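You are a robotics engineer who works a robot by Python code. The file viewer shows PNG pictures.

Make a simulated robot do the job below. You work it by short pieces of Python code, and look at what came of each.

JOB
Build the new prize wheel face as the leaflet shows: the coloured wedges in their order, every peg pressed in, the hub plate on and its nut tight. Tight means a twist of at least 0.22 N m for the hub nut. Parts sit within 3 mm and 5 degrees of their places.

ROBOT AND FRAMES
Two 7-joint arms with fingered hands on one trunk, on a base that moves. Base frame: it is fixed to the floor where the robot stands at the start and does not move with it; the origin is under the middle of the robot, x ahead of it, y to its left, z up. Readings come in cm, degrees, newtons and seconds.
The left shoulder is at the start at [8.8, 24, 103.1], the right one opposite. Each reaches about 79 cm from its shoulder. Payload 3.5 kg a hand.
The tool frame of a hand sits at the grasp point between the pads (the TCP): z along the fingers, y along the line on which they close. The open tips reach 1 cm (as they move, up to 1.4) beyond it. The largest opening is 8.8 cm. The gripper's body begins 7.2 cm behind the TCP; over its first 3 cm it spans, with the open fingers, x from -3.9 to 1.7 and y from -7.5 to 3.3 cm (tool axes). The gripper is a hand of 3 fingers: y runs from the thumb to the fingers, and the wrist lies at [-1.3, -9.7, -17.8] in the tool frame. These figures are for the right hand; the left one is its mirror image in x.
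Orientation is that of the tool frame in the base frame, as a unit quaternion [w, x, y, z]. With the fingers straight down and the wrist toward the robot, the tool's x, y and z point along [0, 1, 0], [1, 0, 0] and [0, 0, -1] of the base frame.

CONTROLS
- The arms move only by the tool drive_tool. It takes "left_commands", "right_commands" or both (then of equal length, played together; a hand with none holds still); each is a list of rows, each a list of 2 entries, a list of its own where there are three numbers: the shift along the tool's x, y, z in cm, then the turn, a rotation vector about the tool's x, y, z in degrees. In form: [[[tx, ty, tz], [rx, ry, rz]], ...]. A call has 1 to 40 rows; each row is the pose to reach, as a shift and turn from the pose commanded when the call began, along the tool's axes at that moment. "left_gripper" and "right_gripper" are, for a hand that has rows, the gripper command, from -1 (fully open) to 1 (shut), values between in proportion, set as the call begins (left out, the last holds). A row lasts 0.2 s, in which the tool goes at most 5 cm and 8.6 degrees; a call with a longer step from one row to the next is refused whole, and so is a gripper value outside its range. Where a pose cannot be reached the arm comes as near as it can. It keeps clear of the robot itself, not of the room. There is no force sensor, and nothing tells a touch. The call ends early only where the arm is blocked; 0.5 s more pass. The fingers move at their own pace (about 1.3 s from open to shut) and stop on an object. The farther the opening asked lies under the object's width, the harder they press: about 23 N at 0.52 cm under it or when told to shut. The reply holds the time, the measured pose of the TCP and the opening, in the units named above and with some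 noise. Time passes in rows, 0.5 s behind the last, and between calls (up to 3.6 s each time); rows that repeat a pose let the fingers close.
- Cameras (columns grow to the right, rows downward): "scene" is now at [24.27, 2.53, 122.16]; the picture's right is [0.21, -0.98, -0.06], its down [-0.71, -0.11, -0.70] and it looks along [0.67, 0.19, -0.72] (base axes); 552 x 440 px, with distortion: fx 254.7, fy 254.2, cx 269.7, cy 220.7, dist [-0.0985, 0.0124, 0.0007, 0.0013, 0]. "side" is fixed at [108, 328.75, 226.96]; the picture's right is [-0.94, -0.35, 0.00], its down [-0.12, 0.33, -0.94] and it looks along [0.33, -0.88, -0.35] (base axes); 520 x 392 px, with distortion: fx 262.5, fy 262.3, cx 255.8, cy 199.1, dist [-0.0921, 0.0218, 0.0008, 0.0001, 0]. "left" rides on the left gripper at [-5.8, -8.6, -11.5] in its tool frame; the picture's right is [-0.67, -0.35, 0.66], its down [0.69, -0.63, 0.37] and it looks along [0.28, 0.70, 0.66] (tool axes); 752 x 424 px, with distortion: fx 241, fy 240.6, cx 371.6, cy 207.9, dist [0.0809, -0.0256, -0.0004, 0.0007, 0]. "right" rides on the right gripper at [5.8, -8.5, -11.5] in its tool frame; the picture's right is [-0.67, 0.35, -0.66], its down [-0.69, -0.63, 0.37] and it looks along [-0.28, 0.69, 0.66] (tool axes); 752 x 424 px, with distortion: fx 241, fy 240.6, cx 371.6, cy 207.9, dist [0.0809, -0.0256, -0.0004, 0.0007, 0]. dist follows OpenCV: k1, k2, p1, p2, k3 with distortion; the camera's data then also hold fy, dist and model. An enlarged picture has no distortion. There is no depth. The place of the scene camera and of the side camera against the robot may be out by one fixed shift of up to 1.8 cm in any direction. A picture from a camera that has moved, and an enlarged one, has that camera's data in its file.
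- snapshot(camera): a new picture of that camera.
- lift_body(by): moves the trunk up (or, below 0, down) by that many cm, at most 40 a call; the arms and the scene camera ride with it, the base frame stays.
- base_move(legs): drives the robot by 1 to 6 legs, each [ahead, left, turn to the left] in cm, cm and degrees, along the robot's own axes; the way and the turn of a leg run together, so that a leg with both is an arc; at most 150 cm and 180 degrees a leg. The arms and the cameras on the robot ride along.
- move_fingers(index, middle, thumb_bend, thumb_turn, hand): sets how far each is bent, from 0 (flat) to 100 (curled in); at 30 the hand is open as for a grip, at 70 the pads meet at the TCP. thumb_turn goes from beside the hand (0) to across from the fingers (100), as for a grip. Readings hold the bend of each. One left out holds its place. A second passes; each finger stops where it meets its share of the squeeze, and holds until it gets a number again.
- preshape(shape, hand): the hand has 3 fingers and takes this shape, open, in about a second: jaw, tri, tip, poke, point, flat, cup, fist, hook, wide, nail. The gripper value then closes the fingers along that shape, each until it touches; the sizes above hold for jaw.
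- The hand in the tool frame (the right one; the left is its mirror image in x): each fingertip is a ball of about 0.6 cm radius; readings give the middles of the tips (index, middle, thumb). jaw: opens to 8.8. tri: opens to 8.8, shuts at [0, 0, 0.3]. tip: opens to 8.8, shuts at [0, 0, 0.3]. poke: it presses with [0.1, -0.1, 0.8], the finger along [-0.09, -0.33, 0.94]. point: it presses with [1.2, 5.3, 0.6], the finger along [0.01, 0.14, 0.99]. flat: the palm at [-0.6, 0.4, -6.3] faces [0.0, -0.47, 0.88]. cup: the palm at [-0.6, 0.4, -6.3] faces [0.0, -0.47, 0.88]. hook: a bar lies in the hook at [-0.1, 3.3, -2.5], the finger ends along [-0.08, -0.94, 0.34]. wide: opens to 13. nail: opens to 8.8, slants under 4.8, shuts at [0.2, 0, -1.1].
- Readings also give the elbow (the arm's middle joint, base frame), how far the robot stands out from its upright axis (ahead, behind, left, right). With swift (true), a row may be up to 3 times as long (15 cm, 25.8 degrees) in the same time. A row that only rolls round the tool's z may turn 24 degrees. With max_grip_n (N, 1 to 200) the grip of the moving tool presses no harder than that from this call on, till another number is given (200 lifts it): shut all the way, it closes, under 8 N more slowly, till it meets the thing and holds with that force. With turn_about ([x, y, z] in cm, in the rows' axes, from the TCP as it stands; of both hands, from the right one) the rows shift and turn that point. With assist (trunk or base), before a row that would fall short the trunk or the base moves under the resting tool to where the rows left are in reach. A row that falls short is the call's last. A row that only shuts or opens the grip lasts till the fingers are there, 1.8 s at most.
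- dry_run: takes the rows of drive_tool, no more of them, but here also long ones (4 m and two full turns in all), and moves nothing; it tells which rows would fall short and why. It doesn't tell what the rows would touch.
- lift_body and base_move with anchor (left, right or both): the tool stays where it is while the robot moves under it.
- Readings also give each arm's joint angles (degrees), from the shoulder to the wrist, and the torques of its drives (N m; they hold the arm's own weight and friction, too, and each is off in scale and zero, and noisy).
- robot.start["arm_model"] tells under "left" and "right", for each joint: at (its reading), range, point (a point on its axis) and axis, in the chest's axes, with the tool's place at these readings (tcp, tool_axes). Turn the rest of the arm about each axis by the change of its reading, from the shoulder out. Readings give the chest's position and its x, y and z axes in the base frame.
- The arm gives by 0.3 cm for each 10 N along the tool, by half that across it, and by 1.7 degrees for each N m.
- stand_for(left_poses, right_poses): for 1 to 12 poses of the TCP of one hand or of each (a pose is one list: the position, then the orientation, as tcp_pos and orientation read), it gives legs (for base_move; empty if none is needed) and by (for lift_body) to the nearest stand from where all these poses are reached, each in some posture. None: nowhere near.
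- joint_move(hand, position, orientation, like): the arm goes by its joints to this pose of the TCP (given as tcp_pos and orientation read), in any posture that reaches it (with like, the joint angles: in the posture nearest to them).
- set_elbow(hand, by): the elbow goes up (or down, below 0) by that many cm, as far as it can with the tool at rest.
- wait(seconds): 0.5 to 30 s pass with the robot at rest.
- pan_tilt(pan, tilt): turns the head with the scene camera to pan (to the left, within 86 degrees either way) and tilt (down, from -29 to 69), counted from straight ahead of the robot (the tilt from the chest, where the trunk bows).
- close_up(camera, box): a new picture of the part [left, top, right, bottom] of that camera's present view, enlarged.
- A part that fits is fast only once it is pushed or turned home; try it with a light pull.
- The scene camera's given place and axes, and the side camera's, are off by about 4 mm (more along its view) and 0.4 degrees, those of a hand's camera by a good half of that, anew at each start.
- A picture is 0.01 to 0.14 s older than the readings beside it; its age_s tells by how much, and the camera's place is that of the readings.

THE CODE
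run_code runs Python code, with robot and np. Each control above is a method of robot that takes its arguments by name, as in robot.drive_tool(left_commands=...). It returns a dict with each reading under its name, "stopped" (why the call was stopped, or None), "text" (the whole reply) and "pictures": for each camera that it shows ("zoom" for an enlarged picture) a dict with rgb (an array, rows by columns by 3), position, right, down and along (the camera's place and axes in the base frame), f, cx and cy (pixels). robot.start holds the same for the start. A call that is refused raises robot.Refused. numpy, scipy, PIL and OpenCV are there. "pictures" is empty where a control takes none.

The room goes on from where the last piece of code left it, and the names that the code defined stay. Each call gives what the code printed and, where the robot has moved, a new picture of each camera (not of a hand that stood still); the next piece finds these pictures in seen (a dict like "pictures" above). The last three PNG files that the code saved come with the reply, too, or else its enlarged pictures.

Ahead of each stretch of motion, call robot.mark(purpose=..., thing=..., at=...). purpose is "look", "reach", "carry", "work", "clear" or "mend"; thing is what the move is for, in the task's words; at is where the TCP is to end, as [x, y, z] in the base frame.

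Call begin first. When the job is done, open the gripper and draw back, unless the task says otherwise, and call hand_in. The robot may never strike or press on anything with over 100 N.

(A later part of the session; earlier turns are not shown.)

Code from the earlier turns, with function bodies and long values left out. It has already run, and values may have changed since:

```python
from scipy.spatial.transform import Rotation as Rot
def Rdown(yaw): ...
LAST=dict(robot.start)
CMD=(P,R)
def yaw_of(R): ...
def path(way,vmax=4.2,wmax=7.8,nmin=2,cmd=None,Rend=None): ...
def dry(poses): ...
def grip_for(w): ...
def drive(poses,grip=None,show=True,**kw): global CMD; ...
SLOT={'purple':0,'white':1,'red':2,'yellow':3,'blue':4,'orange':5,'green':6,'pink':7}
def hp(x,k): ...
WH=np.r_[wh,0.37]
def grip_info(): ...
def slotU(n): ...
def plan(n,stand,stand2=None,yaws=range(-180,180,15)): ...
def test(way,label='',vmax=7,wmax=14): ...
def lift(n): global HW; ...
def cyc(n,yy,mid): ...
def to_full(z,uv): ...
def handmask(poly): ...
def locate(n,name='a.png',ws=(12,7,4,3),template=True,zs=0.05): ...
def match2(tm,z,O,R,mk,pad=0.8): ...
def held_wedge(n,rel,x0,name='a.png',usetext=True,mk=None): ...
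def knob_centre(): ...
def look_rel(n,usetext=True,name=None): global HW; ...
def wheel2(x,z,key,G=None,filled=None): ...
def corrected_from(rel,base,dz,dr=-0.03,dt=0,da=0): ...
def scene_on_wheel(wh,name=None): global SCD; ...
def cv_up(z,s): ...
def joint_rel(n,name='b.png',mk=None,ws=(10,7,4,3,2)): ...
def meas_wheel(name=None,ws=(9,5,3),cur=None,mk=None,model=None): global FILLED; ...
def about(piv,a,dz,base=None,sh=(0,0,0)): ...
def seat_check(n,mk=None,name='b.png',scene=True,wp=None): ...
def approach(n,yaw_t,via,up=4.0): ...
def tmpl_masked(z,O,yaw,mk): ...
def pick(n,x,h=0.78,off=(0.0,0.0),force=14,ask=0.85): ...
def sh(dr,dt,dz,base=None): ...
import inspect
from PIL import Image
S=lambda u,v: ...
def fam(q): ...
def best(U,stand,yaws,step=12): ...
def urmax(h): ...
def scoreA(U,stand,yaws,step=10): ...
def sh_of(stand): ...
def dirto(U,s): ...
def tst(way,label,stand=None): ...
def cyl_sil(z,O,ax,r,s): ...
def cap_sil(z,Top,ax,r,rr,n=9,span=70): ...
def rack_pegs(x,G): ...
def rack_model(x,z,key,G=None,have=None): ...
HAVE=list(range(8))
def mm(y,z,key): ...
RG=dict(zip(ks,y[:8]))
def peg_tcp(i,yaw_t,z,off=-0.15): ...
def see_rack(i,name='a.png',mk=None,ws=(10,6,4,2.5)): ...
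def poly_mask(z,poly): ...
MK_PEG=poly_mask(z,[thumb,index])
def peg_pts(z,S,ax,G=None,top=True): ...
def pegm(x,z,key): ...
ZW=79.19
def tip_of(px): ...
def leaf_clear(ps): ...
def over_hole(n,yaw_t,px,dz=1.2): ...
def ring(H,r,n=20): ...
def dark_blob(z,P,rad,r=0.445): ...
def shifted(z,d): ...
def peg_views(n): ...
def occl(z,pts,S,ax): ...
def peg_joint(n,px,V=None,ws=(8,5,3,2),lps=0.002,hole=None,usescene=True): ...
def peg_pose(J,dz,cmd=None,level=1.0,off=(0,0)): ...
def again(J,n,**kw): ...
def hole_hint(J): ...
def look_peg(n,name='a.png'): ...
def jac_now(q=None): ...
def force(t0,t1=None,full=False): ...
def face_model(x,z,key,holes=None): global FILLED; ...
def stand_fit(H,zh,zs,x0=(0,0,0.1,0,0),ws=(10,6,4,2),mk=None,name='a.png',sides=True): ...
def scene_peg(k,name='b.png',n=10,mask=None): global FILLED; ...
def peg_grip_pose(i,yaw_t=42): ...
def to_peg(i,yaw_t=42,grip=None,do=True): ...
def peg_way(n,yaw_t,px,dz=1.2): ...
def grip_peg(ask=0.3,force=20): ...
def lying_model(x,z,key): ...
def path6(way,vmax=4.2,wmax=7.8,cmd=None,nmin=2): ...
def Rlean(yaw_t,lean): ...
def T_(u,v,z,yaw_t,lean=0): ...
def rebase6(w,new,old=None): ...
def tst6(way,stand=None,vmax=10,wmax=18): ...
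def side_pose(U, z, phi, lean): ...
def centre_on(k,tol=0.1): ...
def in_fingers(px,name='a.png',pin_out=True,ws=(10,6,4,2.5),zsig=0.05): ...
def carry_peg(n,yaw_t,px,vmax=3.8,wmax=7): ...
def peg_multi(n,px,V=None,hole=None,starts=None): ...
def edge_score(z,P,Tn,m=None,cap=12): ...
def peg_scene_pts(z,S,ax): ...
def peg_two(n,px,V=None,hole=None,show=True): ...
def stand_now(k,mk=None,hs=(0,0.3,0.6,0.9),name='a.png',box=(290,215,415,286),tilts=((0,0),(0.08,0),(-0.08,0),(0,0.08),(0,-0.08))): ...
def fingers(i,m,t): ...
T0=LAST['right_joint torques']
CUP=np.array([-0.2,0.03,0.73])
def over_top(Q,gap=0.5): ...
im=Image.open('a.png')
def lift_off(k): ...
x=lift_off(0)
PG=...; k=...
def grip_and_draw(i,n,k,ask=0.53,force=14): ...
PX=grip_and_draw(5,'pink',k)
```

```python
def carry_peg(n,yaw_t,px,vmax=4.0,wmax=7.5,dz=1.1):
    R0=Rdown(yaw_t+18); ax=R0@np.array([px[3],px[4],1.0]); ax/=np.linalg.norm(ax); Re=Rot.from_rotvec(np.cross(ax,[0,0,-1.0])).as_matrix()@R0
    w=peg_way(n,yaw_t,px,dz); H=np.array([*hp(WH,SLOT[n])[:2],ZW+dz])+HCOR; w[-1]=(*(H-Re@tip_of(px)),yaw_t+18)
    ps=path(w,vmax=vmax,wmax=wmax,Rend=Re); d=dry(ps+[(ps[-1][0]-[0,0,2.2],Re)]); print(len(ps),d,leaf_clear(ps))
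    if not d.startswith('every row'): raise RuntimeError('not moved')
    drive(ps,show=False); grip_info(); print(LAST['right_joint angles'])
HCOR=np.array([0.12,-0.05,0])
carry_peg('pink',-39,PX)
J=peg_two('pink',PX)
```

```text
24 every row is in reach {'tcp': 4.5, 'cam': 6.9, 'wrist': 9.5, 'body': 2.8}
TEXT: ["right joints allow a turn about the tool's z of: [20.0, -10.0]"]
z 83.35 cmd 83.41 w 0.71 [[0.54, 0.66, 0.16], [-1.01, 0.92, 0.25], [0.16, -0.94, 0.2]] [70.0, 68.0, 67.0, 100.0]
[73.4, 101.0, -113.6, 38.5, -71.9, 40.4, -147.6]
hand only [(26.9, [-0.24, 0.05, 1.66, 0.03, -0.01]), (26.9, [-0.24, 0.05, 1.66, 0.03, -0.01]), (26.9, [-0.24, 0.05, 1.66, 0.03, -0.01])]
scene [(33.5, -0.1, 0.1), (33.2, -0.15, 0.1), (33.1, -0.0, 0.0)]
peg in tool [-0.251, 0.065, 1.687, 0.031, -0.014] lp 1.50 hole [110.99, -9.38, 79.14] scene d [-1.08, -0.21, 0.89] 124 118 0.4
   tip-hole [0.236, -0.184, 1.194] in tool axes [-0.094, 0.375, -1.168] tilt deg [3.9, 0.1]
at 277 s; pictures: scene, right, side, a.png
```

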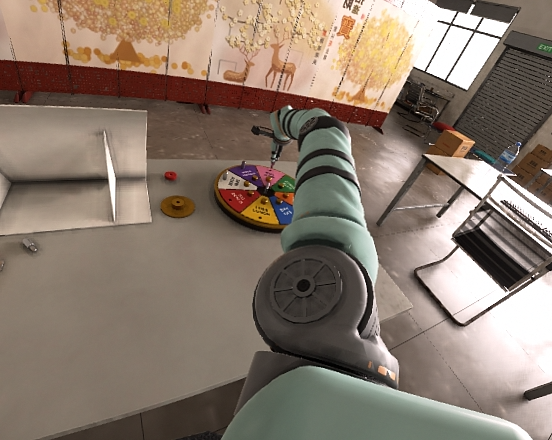

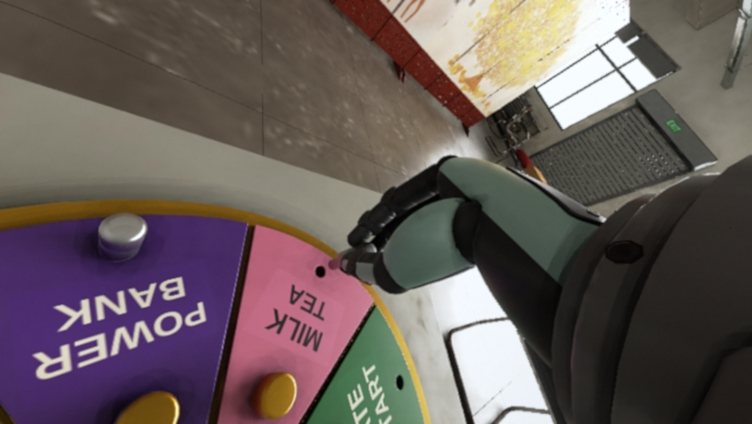

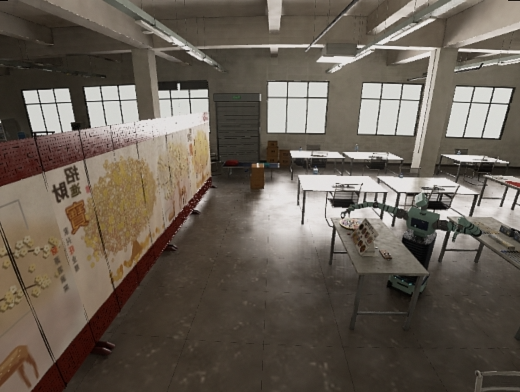

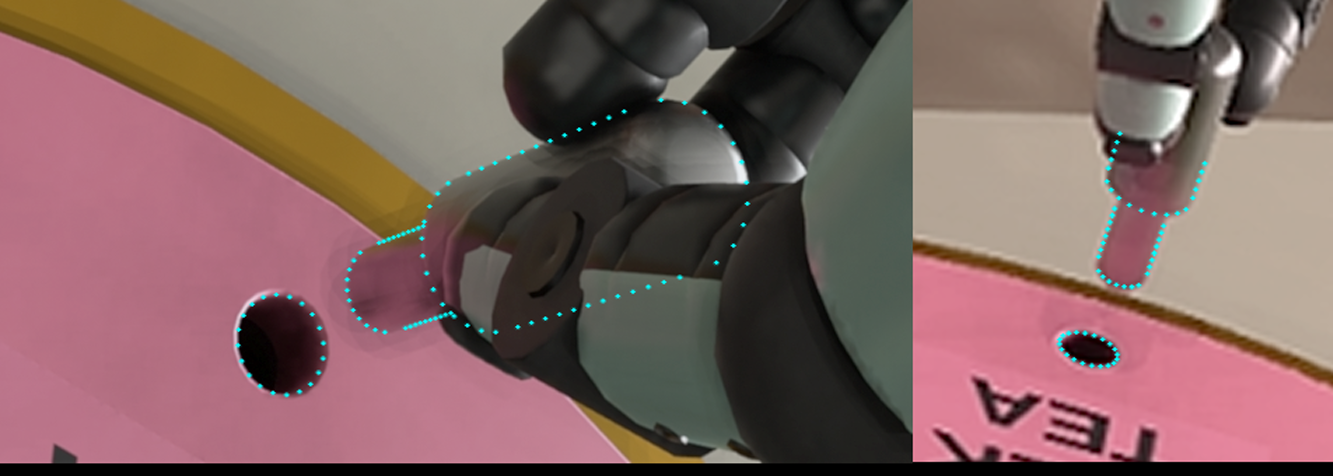

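```python
def align(J,n,level=0.8):
    ps=[peg_pose(J,0.75,level=level),peg_pose(J,0.28,level=level)]; d=dry(ps+[peg_pose(J,-1.2,level=level)]); print(d)
    if not d.startswith('every row'): raise RuntimeError('not moved')
    drive(ps,show=False); grip_info(); return peg_two(n,J['px'])
J2=align(J,'pink')
```

```text
every row is in reach
TEXT: ["right joints allow a turn about the tool's z of: [10.0, -10.0]"]
z 82.47 cmd 82.5 w 0.73 [[0.5, 0.67, 0.27], [-0.84, 0.93, 0.34], [0.04, -1.0, 0.27]] [70.0, 68.0, 66.0, 100.0]
hand only [(23.3, [-0.56, 0.47, 2.43, 0.04, -0.08]), (23.1, [-0.27, 0.0, 1.69, 0.02, -0.03]), (23.1, [-0.27, 0.0, 1.69, 0.02, -0.03])]
scene [(28.4, -0.5, -0.3), (26.3, -0.45, -0.3), (24.9, -0.5, -0.2)]
peg in tool [-0.279, 0.02, 1.71, 0.024, -0.037] lp 1.50 hole [111.04, -9.28, 79.2] scene d [-0.12, -0.38, 0.44] 114 104 0.42
   tip-hole [-0.183, 0.033, 0.267] in tool axes [-0.042, -0.178, -0.269] tilt deg [-1.1, 0.2]
at 278 s; pictures: scene, right, side, a.png
```

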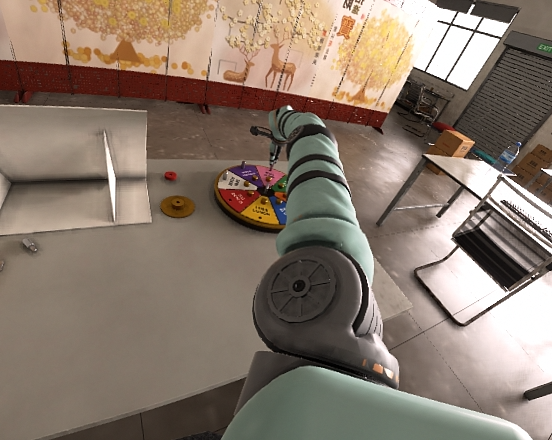

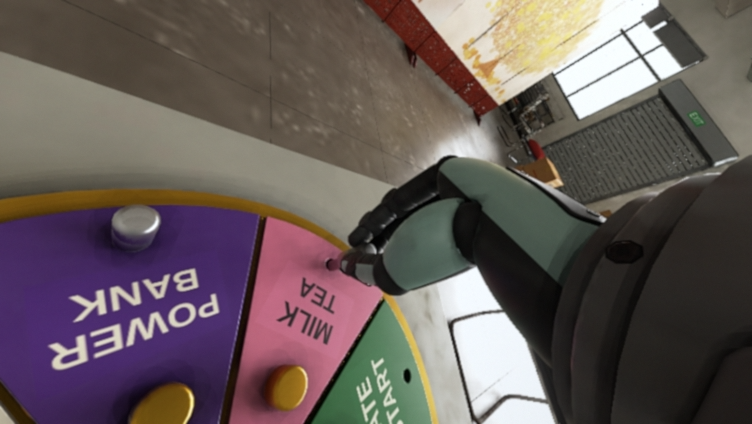

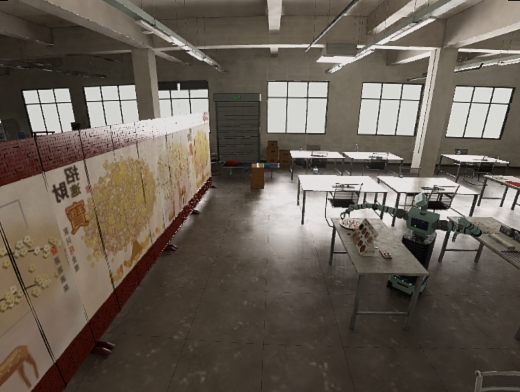

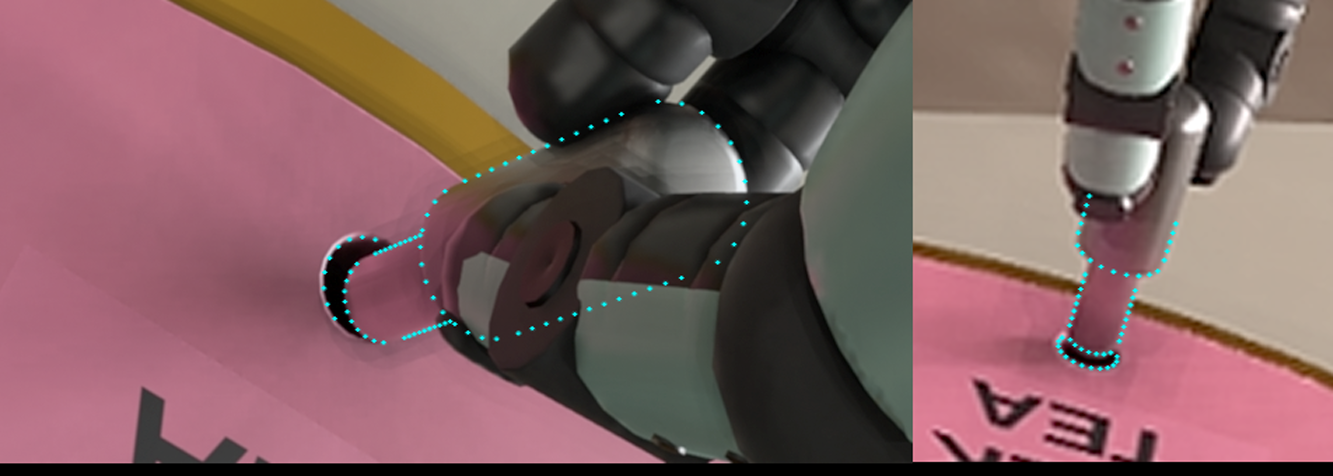

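```python
drive([peg_pose(J2,0.14,level=0,off=(0.02,0))],show=False); grip_info()
J3=peg_joint('pink',J2['px'],ws=(5,3,2),hole=(J2['H'],J2['d']))
J3=peg_joint('pink',J2['px'],ws=(5,3,2))
```

```text
TEXT: ["right joints allow a turn about the tool's z of: [10.0, 0.0]"]
z 82.41 cmd 82.38 w 0.73 [[0.5, 0.67, 0.27], [-0.84, 0.93, 0.34], [0.04, -1.0, 0.27]] [70.0, 68.0, 66.0, 100.0]
peg in tool [-0.29, 0.032, 1.75, 0.026, -0.044] lp 1.50 hole [111.04, -9.35, 79.27] scene d [-0.31, -0.41, 0.62] 76 72 0.44
   tip-hole [-0.08, 0.071, -0.229] in tool axes [0.043, -0.104, 0.227] tilt deg [-1.3, 0.6]
peg in tool [-0.253, -0.024, 1.649, 0.019, -0.029] lp 1.50 hole [110.87, -9.28, 79.03] scene d [-0.22, -0.39, 0.22] 104 100 0.37
   tip-hole [0.06, 0.042, 0.109] in tool axes [0.058, 0.043, -0.11] tilt deg [-0.7, -0.1]
at 279 s; pictures: scene, side, a.png
```

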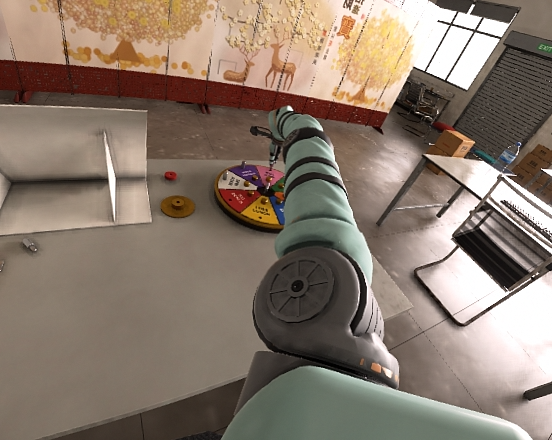

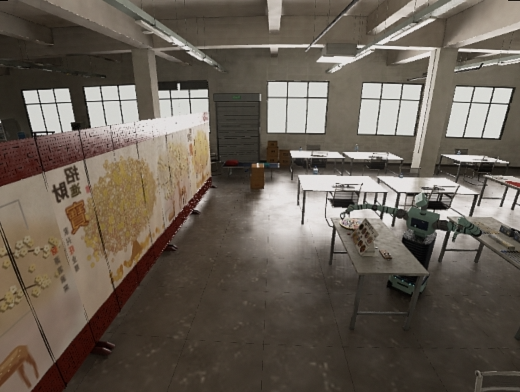

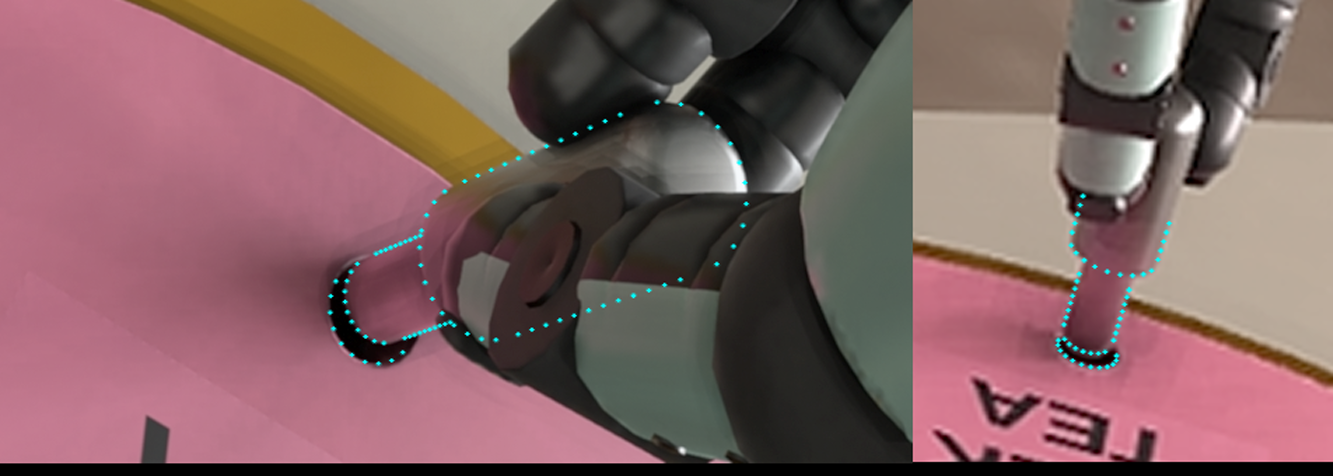

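```python
def insert(J,n,depth=1.15,gain=1.0):
    global T0
    T0=LAST['right_joint torques']; e=(J['tip']-J['H'])[:2]*(1-gain)
    ps=[peg_pose(J,d,level=0,off=e) for d in (min(0.05,(J['tip']-J['H'])[2]-0.05),-0.3,-0.7,-depth)]
    robot.mark(purpose='work',thing='peg',at=[float(v) for v in ps[-1][0]])
    drive(ps,show=False); grip_info(); print('force',force(T0)[0]); look_peg(n)
insert(J3,'pink',gain=0.7)
```

```text
TEXT: ["right joints allow a turn about the tool's z of: [10.0, 0.0]"]
z 81.28 cmd 81.12 w 0.68 [[0.45, 0.63, 0.24], [-0.97, 0.75, 0.3], [0.12, -0.84, 0.21]] [70.0, 68.0, 67.0, 100.0]
force [1.61 0.24 2.73]
at 280 s; pictures: scene, right, side, a.png
```

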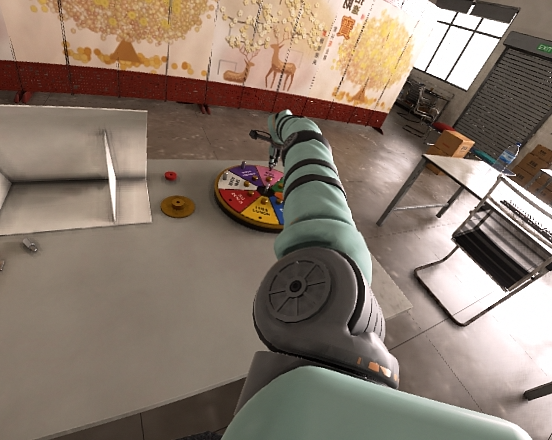

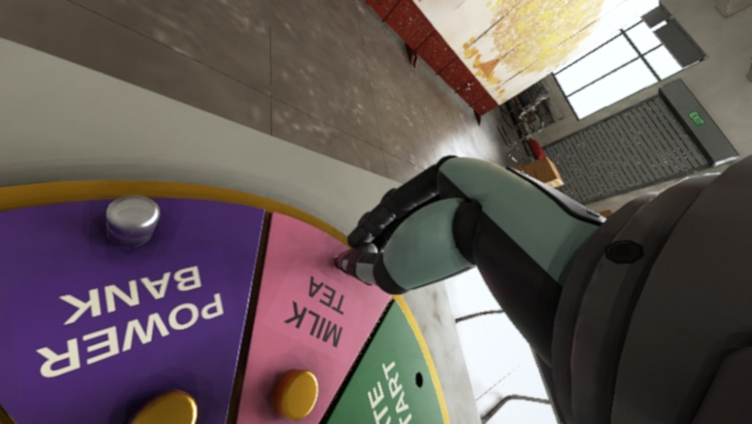

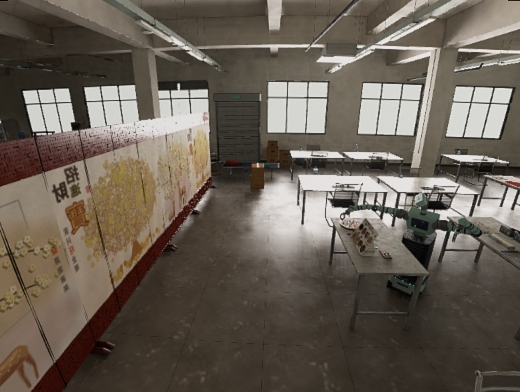

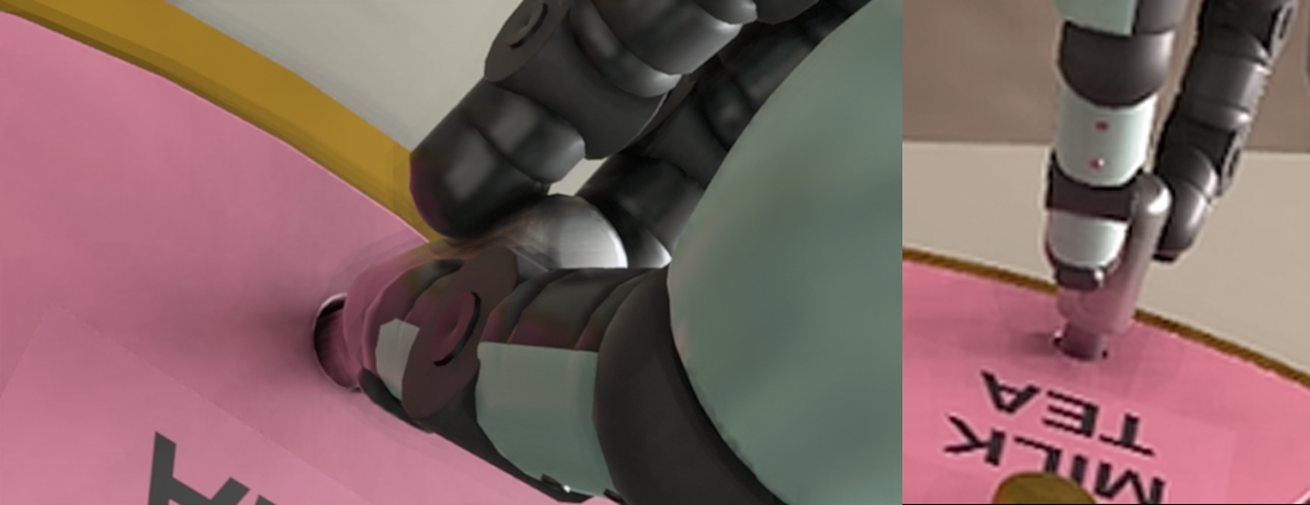

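```python
def over_top(Q,gap=0.5,keep=False):
    R1=CMD[1] if keep else Rdown(yaw_of(CMD[1])); Pc=CMD[0]+(Q['top']-R1@CUP)-Q['Pt']
    P,R=CMD; up=Pc[2]+gap-P[2]; ps=[(P+[0,0,0.55*up],R),(Pc+[0,0,gap],R1)]
    d=dry(ps+[(Pc-[0,0,2.0],R1)]); print(d)
    if not d.startswith('every row'): raise RuntimeError('not moved')
    robot.mark(purpose='work',thing='peg',at=[float(v) for v in Pc-[0,0,Q['x'][2]]])
    drive(ps,show=False)
    drive([CMD],grip=1.0,max_grip_n=24,show=False); grip_info()
PEGGED=[0,1,7]
r=drive([CMD],grip=grip_for(2.0),show=False); grip_info(); print(LAST['right_joint angles'])
Q=stand_now(7,hs=(0.4,0.7))
over_top(Q); T1=LAST['right_joint torques']
Q2=stand_now(7,mk=MK_PEG,hs=(Q['x'][2],),name='b.png')
```

```text
TEXT: ["right joints allow a turn about the tool's z of: [10.0, 0.0]"]
z 81.24 cmd 81.12 w 1.97 [[0.59, 1.52, 0.35], [-0.95, 1.54, 0.25], [0.04, -1.65, 0.2]] [61.0, 61.0, 61.0, 100.0]
[64.6, 93.7, -109.9, 26.5, -60.5, 45.9, -159.0]
wheel [97.687, -6.144, 32.208, 78.438] 64 58 0.5 [58, 58, 58, 58, 58, 58, 58, 58, 58, 58, 58]
scene on wheel [ 0.17  0.24 -0.35  0.04  0.06  0.  ] 116 111 0.29
[(57.0, [0.03, -0.04, 0.62, -0.01, 0.0]), (56.8, [0.03, -0.05, 0.62, -0.01, 0.0]), (54.7, [0.03, -0.04, 0.62, -0.01, 0.0])]
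shoulder-hole [0.035, -0.046, 0.618] tilt [-0.3, -0.1] 52 49 0.4
top in tool [-0.36  0.03 -1.17] axis in tool [ 0.02 -0.02  1.  ]
every row is in reach
TEXT: ["right joints allow a turn about the tool's z of: [10.0, 0.0]"]
TEXT: ["right joints allow a turn about the tool's z of: [10.0, 0.0]"]
z 83.62 cmd 83.53 w 0.02 [[0.41, 0.21, 0.31], [-0.9, 0.19, 0.35], [-0.05, -0.45, 0.15]] [71.0, 71.0, 70.0, 100.0]
code137:5: RuntimeWarning: invalid value encountered in cast
  u=np.floor((to_full(z,uv)+0.5)*6).astype(int); return M[u[:,1].clip(0,424*6-1),u[:,0].clip(0,752*6-1)]==0
wheel [97.748, -6.249, 32.205, 78.396] 80 77 0.44 [77, 77, 77, 77, 77, 77, 77, 77, 77, 77, 77]
scene on wheel [ 0.12  0.34 -0.31  0.04  0.06  0.  ] 120 115 0.29
[(60.7, [0.04, -0.08, 0.62, 0.03, -0.04]), (59.9, [0.03, -0.07, 0.64, 0.01, -0.02]), (59.8, [0.04, -0.07, 0.63, 0.02, -0.03])]
shoulder-hole [0.03, -0.067, 0.643] tilt [0.8, -1.5] 78 70 0.48
top in tool [-0.11 -0.04  1.18] axis in tool [-0.02  0.02  1.  ]
at 283 s; pictures: scene, right, side, a.png, b.png
```

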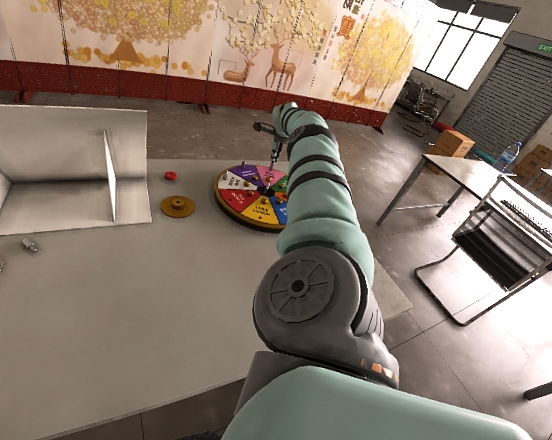

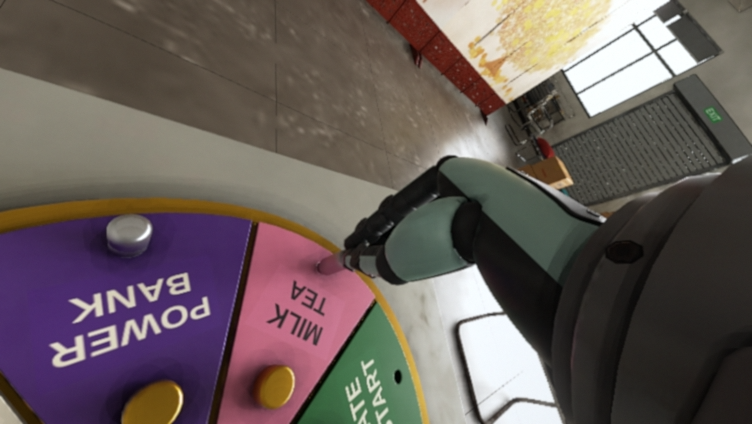

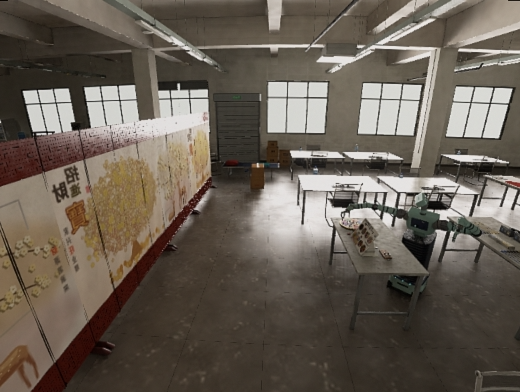

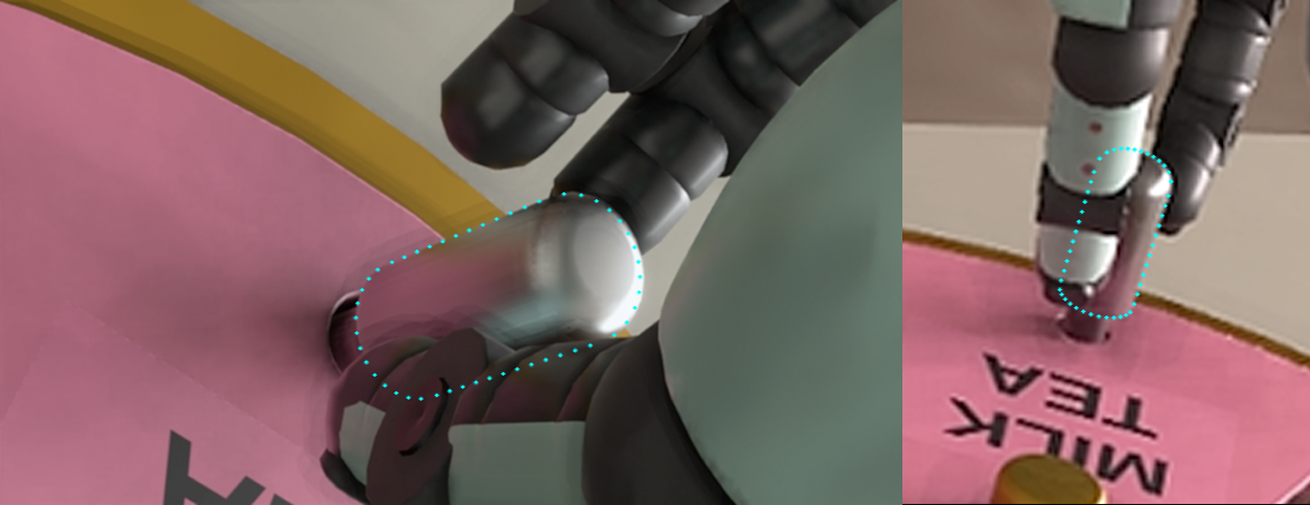

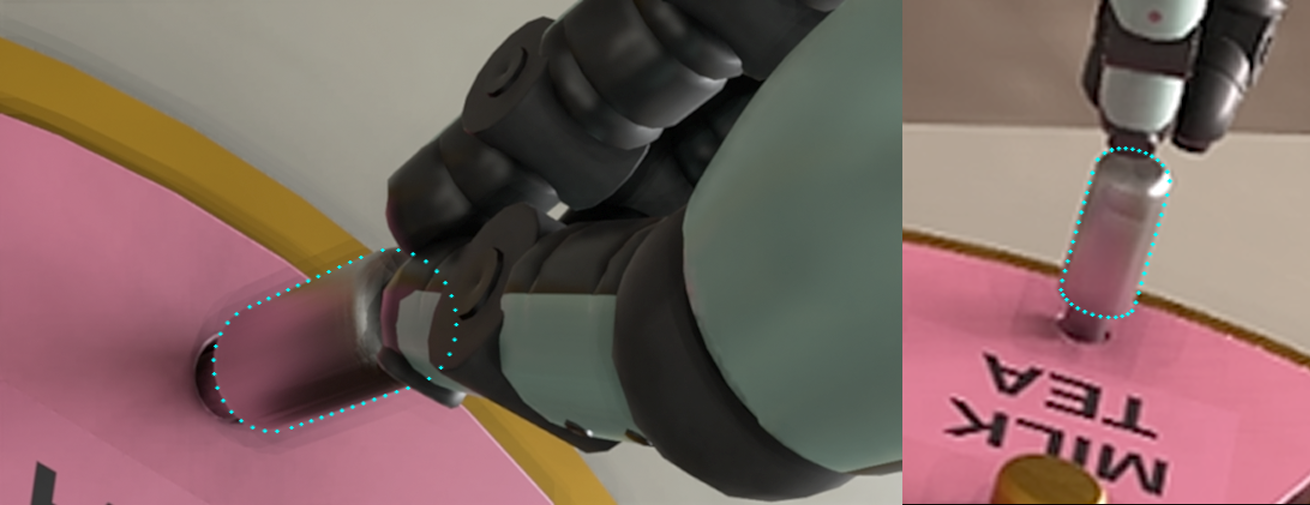

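```python
def press(k,Q,extra=1.25):
    kk=Q['Rt'].T@(Q['top']-Q['Pt']); tot=kk[2]-0.75+Q['x'][2]+extra; P,R=CMD; e=R@np.r_[np.clip(kk[:2]-CUP[:2],-0.25,0.25)*0.5,0]
    drive([(P+e-[0,0,d],R) for d in np.linspace(0,tot,6)[1:]],show=False); grip_info(); F=force(T1)[0]; print('force',F)
    x=scene_peg(k,'c.png')[0]; return x,F
x,F=press(7,Q2); look_peg('pink')
```

```text
TEXT: ["right joints allow a turn about the tool's z of: [10.0, 0.0]"]
z 82.21 cmd 81.21 w 0.02 [[0.46, -0.45, 0.07], [-1.02, -0.08, 0.14], [-0.08, 0.59, -0.25]] [73.0, 72.0, 76.0, 100.0]
force [14.65  1.15 10.85]
scene on wheel [ 0.08  0.38 -0.3   0.04  0.06  0.  ] 119 113 0.28
scene peg pink side 0.008 height -0.055 lean 1.2 47 40 0.39
at 285 s; pictures: scene, right, side, c.png, a.png
```

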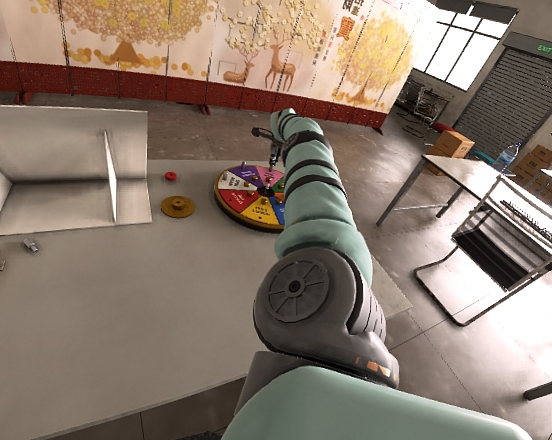

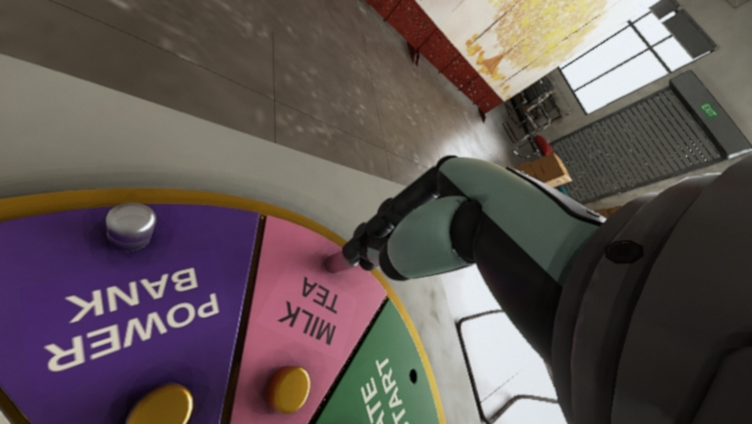

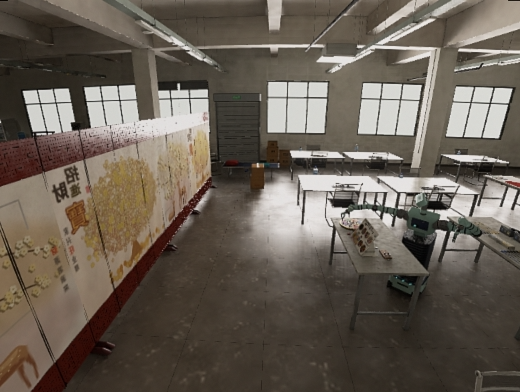

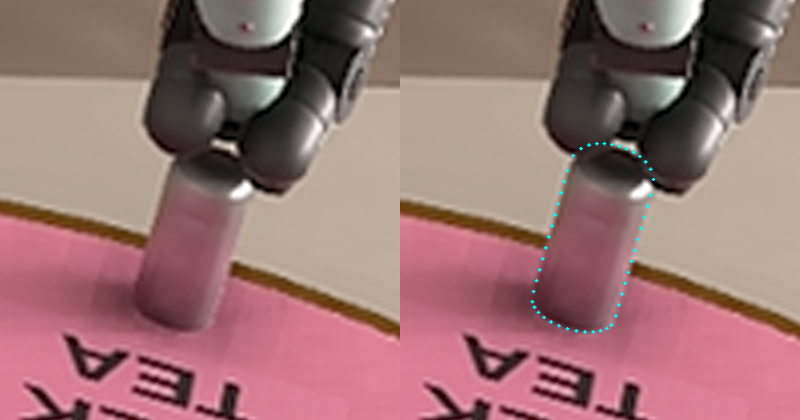

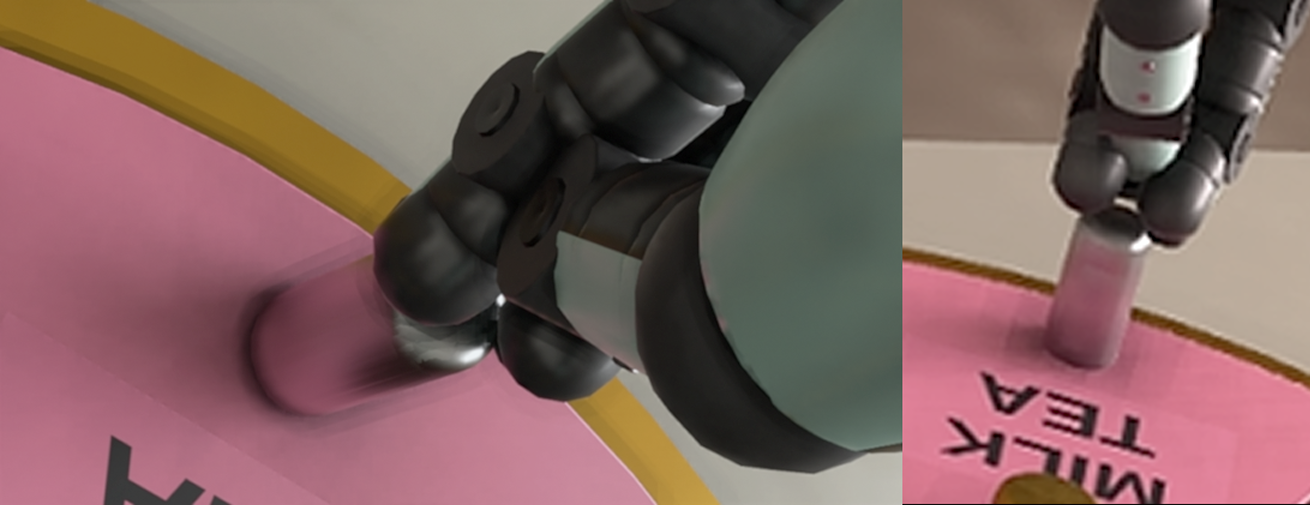

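```python
x=lift_off(7)
if abs(x[1])<0.08:
    k=to_peg(2,grip=grip_for(2.7))
```

```text
TEXT: ["right joints allow a turn about the tool's z of: [10.0, 0.0]"]
scene on wheel [ 0.12  0.38 -0.34  0.04  0.06  0.  ] 119 113 0.26
scene peg pink side 0.023 height -0.056 lean 1.1 47 47 0.3
25 every row is in reach {'tcp': 5.7, 'cam': 6.8, 'wrist': 12.1, 'body': 5.2}
TEXT: ["right joints allow a turn about the tool's z of: [60.0, -30.0]"]
z 80.1 cmd 80.06 w 2.69 [[0.54, 1.89, 0.28], [-0.89, 1.94, 0.31], [-0.08, -2.01, 0.33]] [58.0, 57.0, 58.0, 100.0]
[95.7, 38.7, -76.8, 68.8, -145.0, 73.7, -137.0]
rack [61.01 59.11 16.9  78.34] 65 63 0.34 peg top in tool [-0.46  0.13 -0.78] tool tilt [0.11 0.04 0.  ]
at 291 s; pictures: scene, right, side, c.png, a.png
```

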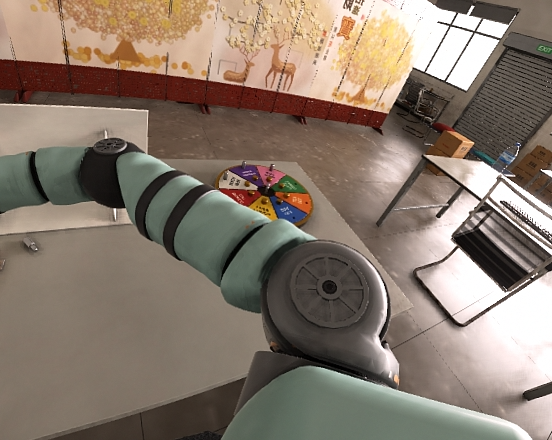

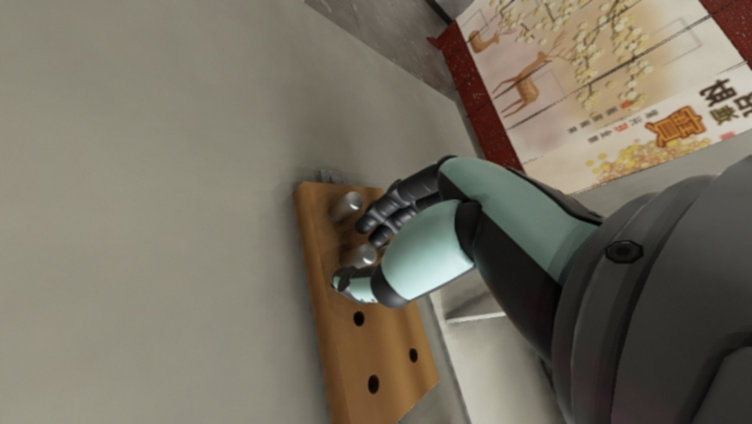

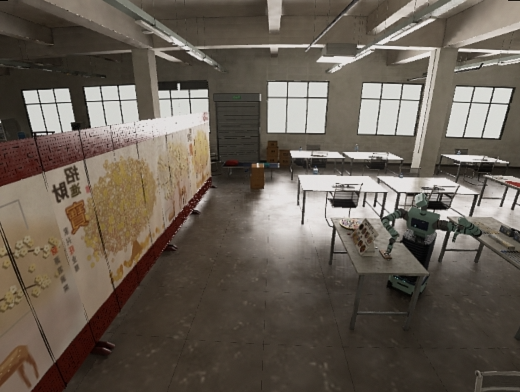

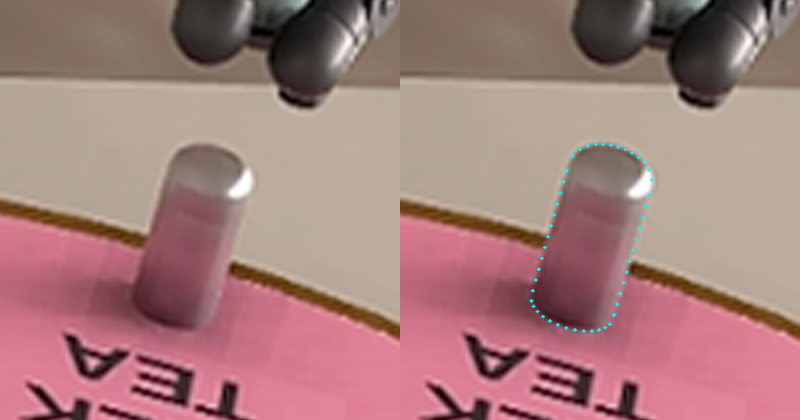

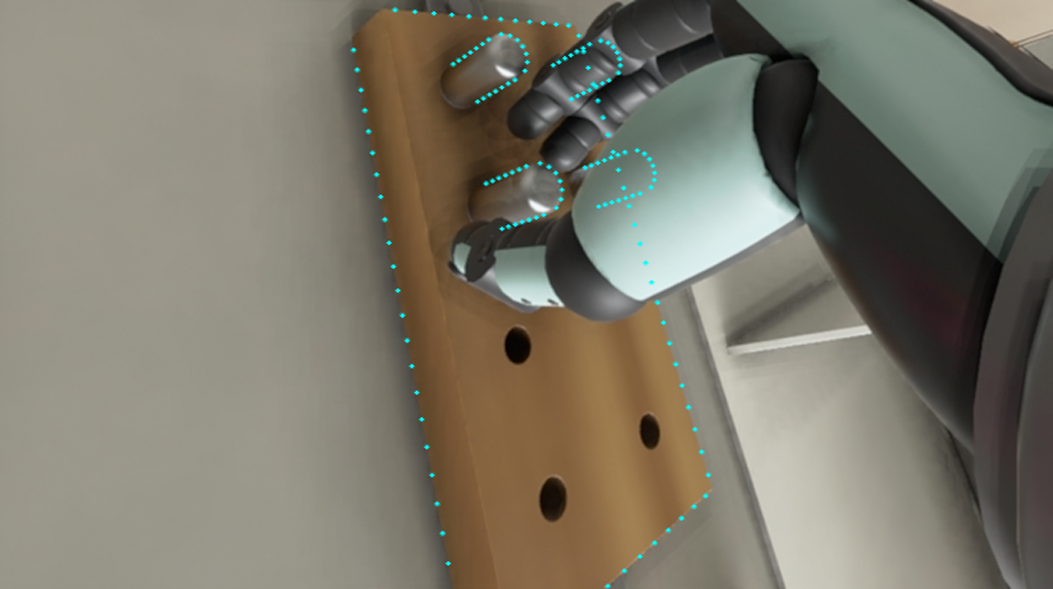

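```python
rack_model0=rack_model
def rack_model(x,z,key,G=None,have=None):
    P,Tn,key=rack_model0(x,z,key,G,have); P=[P];Tn=[Tn]
    for i,O in enumerate(rack_pegs(x,RG)):
        if i not in HAVE: a,b=ring(O,0.455,14); P.append(a); Tn.append(b)
    return np.vstack(P),np.vstack(Tn),key
top,Pt,Rt,x=see_rack(2); k=Rt.T@(top-Pt)
def centre_on(k,tol=0.1,gain=0.85):
    if abs(k[0]-PG[0])>tol or abs(k[1]-PG[1])>0.25:
        drive([(CMD[0]+CMD[1]@(gain*np.array([k[0]-PG[0],k[1]-PG[1],k[2]-PG[2]])),CMD[1])],show=False); return True
    return False
if centre_on(k): top,Pt,Rt,x=see_rack(2); k=Rt.T@(top-Pt)
if abs(k[0]-PG[0])<0.11: PX=grip_and_draw(2,'green',k)
```

```text
rack [61.01 59.11 16.88 78.34] 105 99 0.43 peg top in tool [-0.46  0.14 -0.78] tool tilt [0.11 0.04 0.  ]
TEXT: ["right joints allow a turn about the tool's z of: [60.0, -30.0]"]
rack [61.07 59.08 17.06 78.39] 115 109 0.38 peg top in tool [-0.01  0.03 -1.03] tool tilt [0.04 0.02 0.  ]
at 292 s; pictures: scene, right, side, a.png
```

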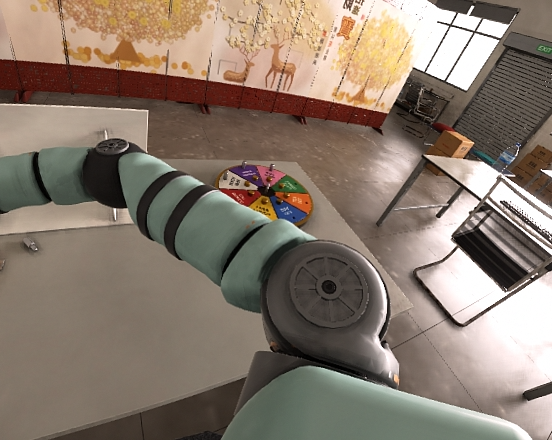

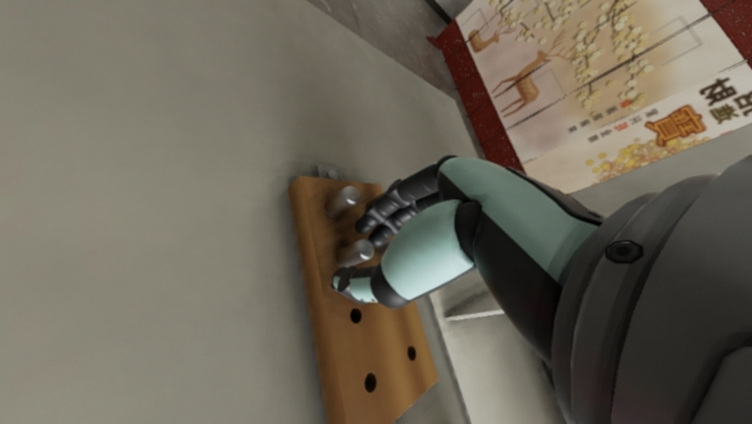

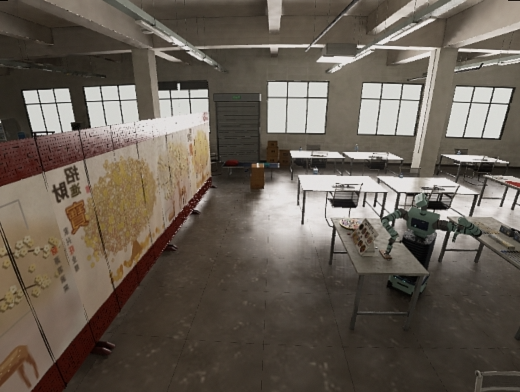

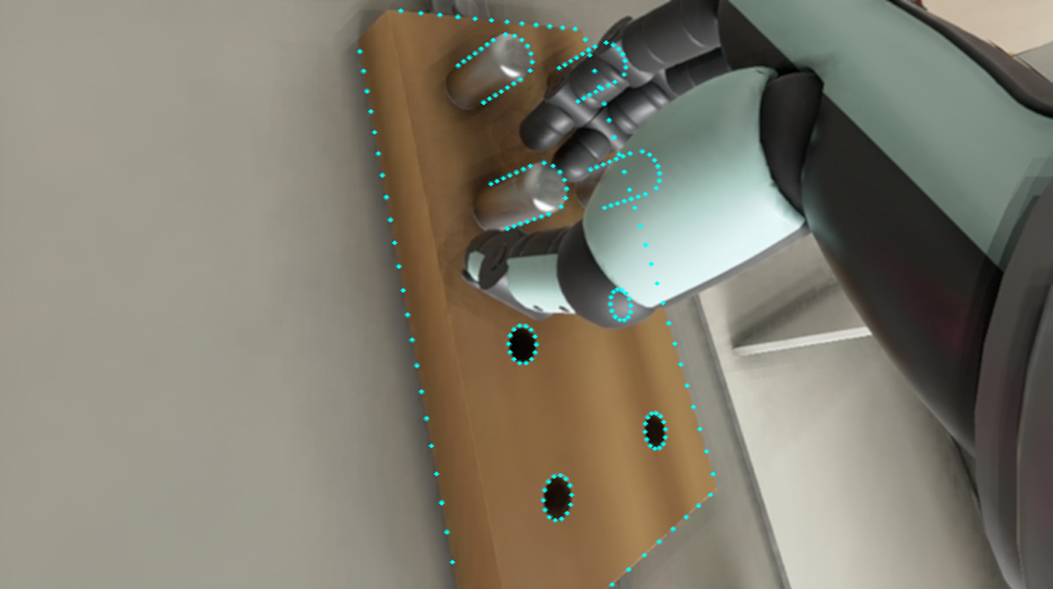

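```python
drive([(CMD[0]+CMD[1]@[0.13,0,0],CMD[1])],show=False); top,Pt,Rt,x=see_rack(2); k=Rt.T@(top-Pt)
if abs(k[0]-PG[0])<0.12: PX=grip_and_draw(2,'green',k)
```

```text
TEXT: ["right joints allow a turn about the tool's z of: [60.0, -30.0]"]
rack [61.06 59.1  17.05 78.4 ] 114 109 0.38 peg top in tool [-0.04  0.01 -1.01] tool tilt [0.03 0.02 0.  ]
TEXT: ["right joints allow a turn about the tool's z of: [60.0, -30.0]"]
z 79.94 cmd 79.91 w 1.15 [[0.46, 0.93, 0.33], [-0.9, 0.84, 0.21], [-0.03, -0.94, 0.11]] [68.0, 68.0, 65.0, 100.0]
   grip centre [-0.17  0.1 ] r 1.04 angles [ 53. 135. -82.]
peg in tool [-0.082, 0.008, 1.434, 0.006, -0.044] at tips [-0.09, 0.06, 0.3] 26 25 0.23
TEXT: ["right joints allow a turn about the tool's z of: [60.0, -30.0]"]
z 83.37 cmd 83.31 w 0.8 [[0.49, 0.78, 0.28], [-1.0, 0.97, 0.28], [0.02, -0.89, 0.21]] [69.0, 68.0, 66.0, 100.0]
   grip centre [-0.35  0.12] r 1.07 angles [ 38. 127. -70.]
peg in tool [-0.119, -0.009, 1.489, 0.008, -0.061] at tips [-0.13, 0.06, 0.3] 40 38 0.2
at 295 s; pictures: scene, right, side, a.png, b.png
```

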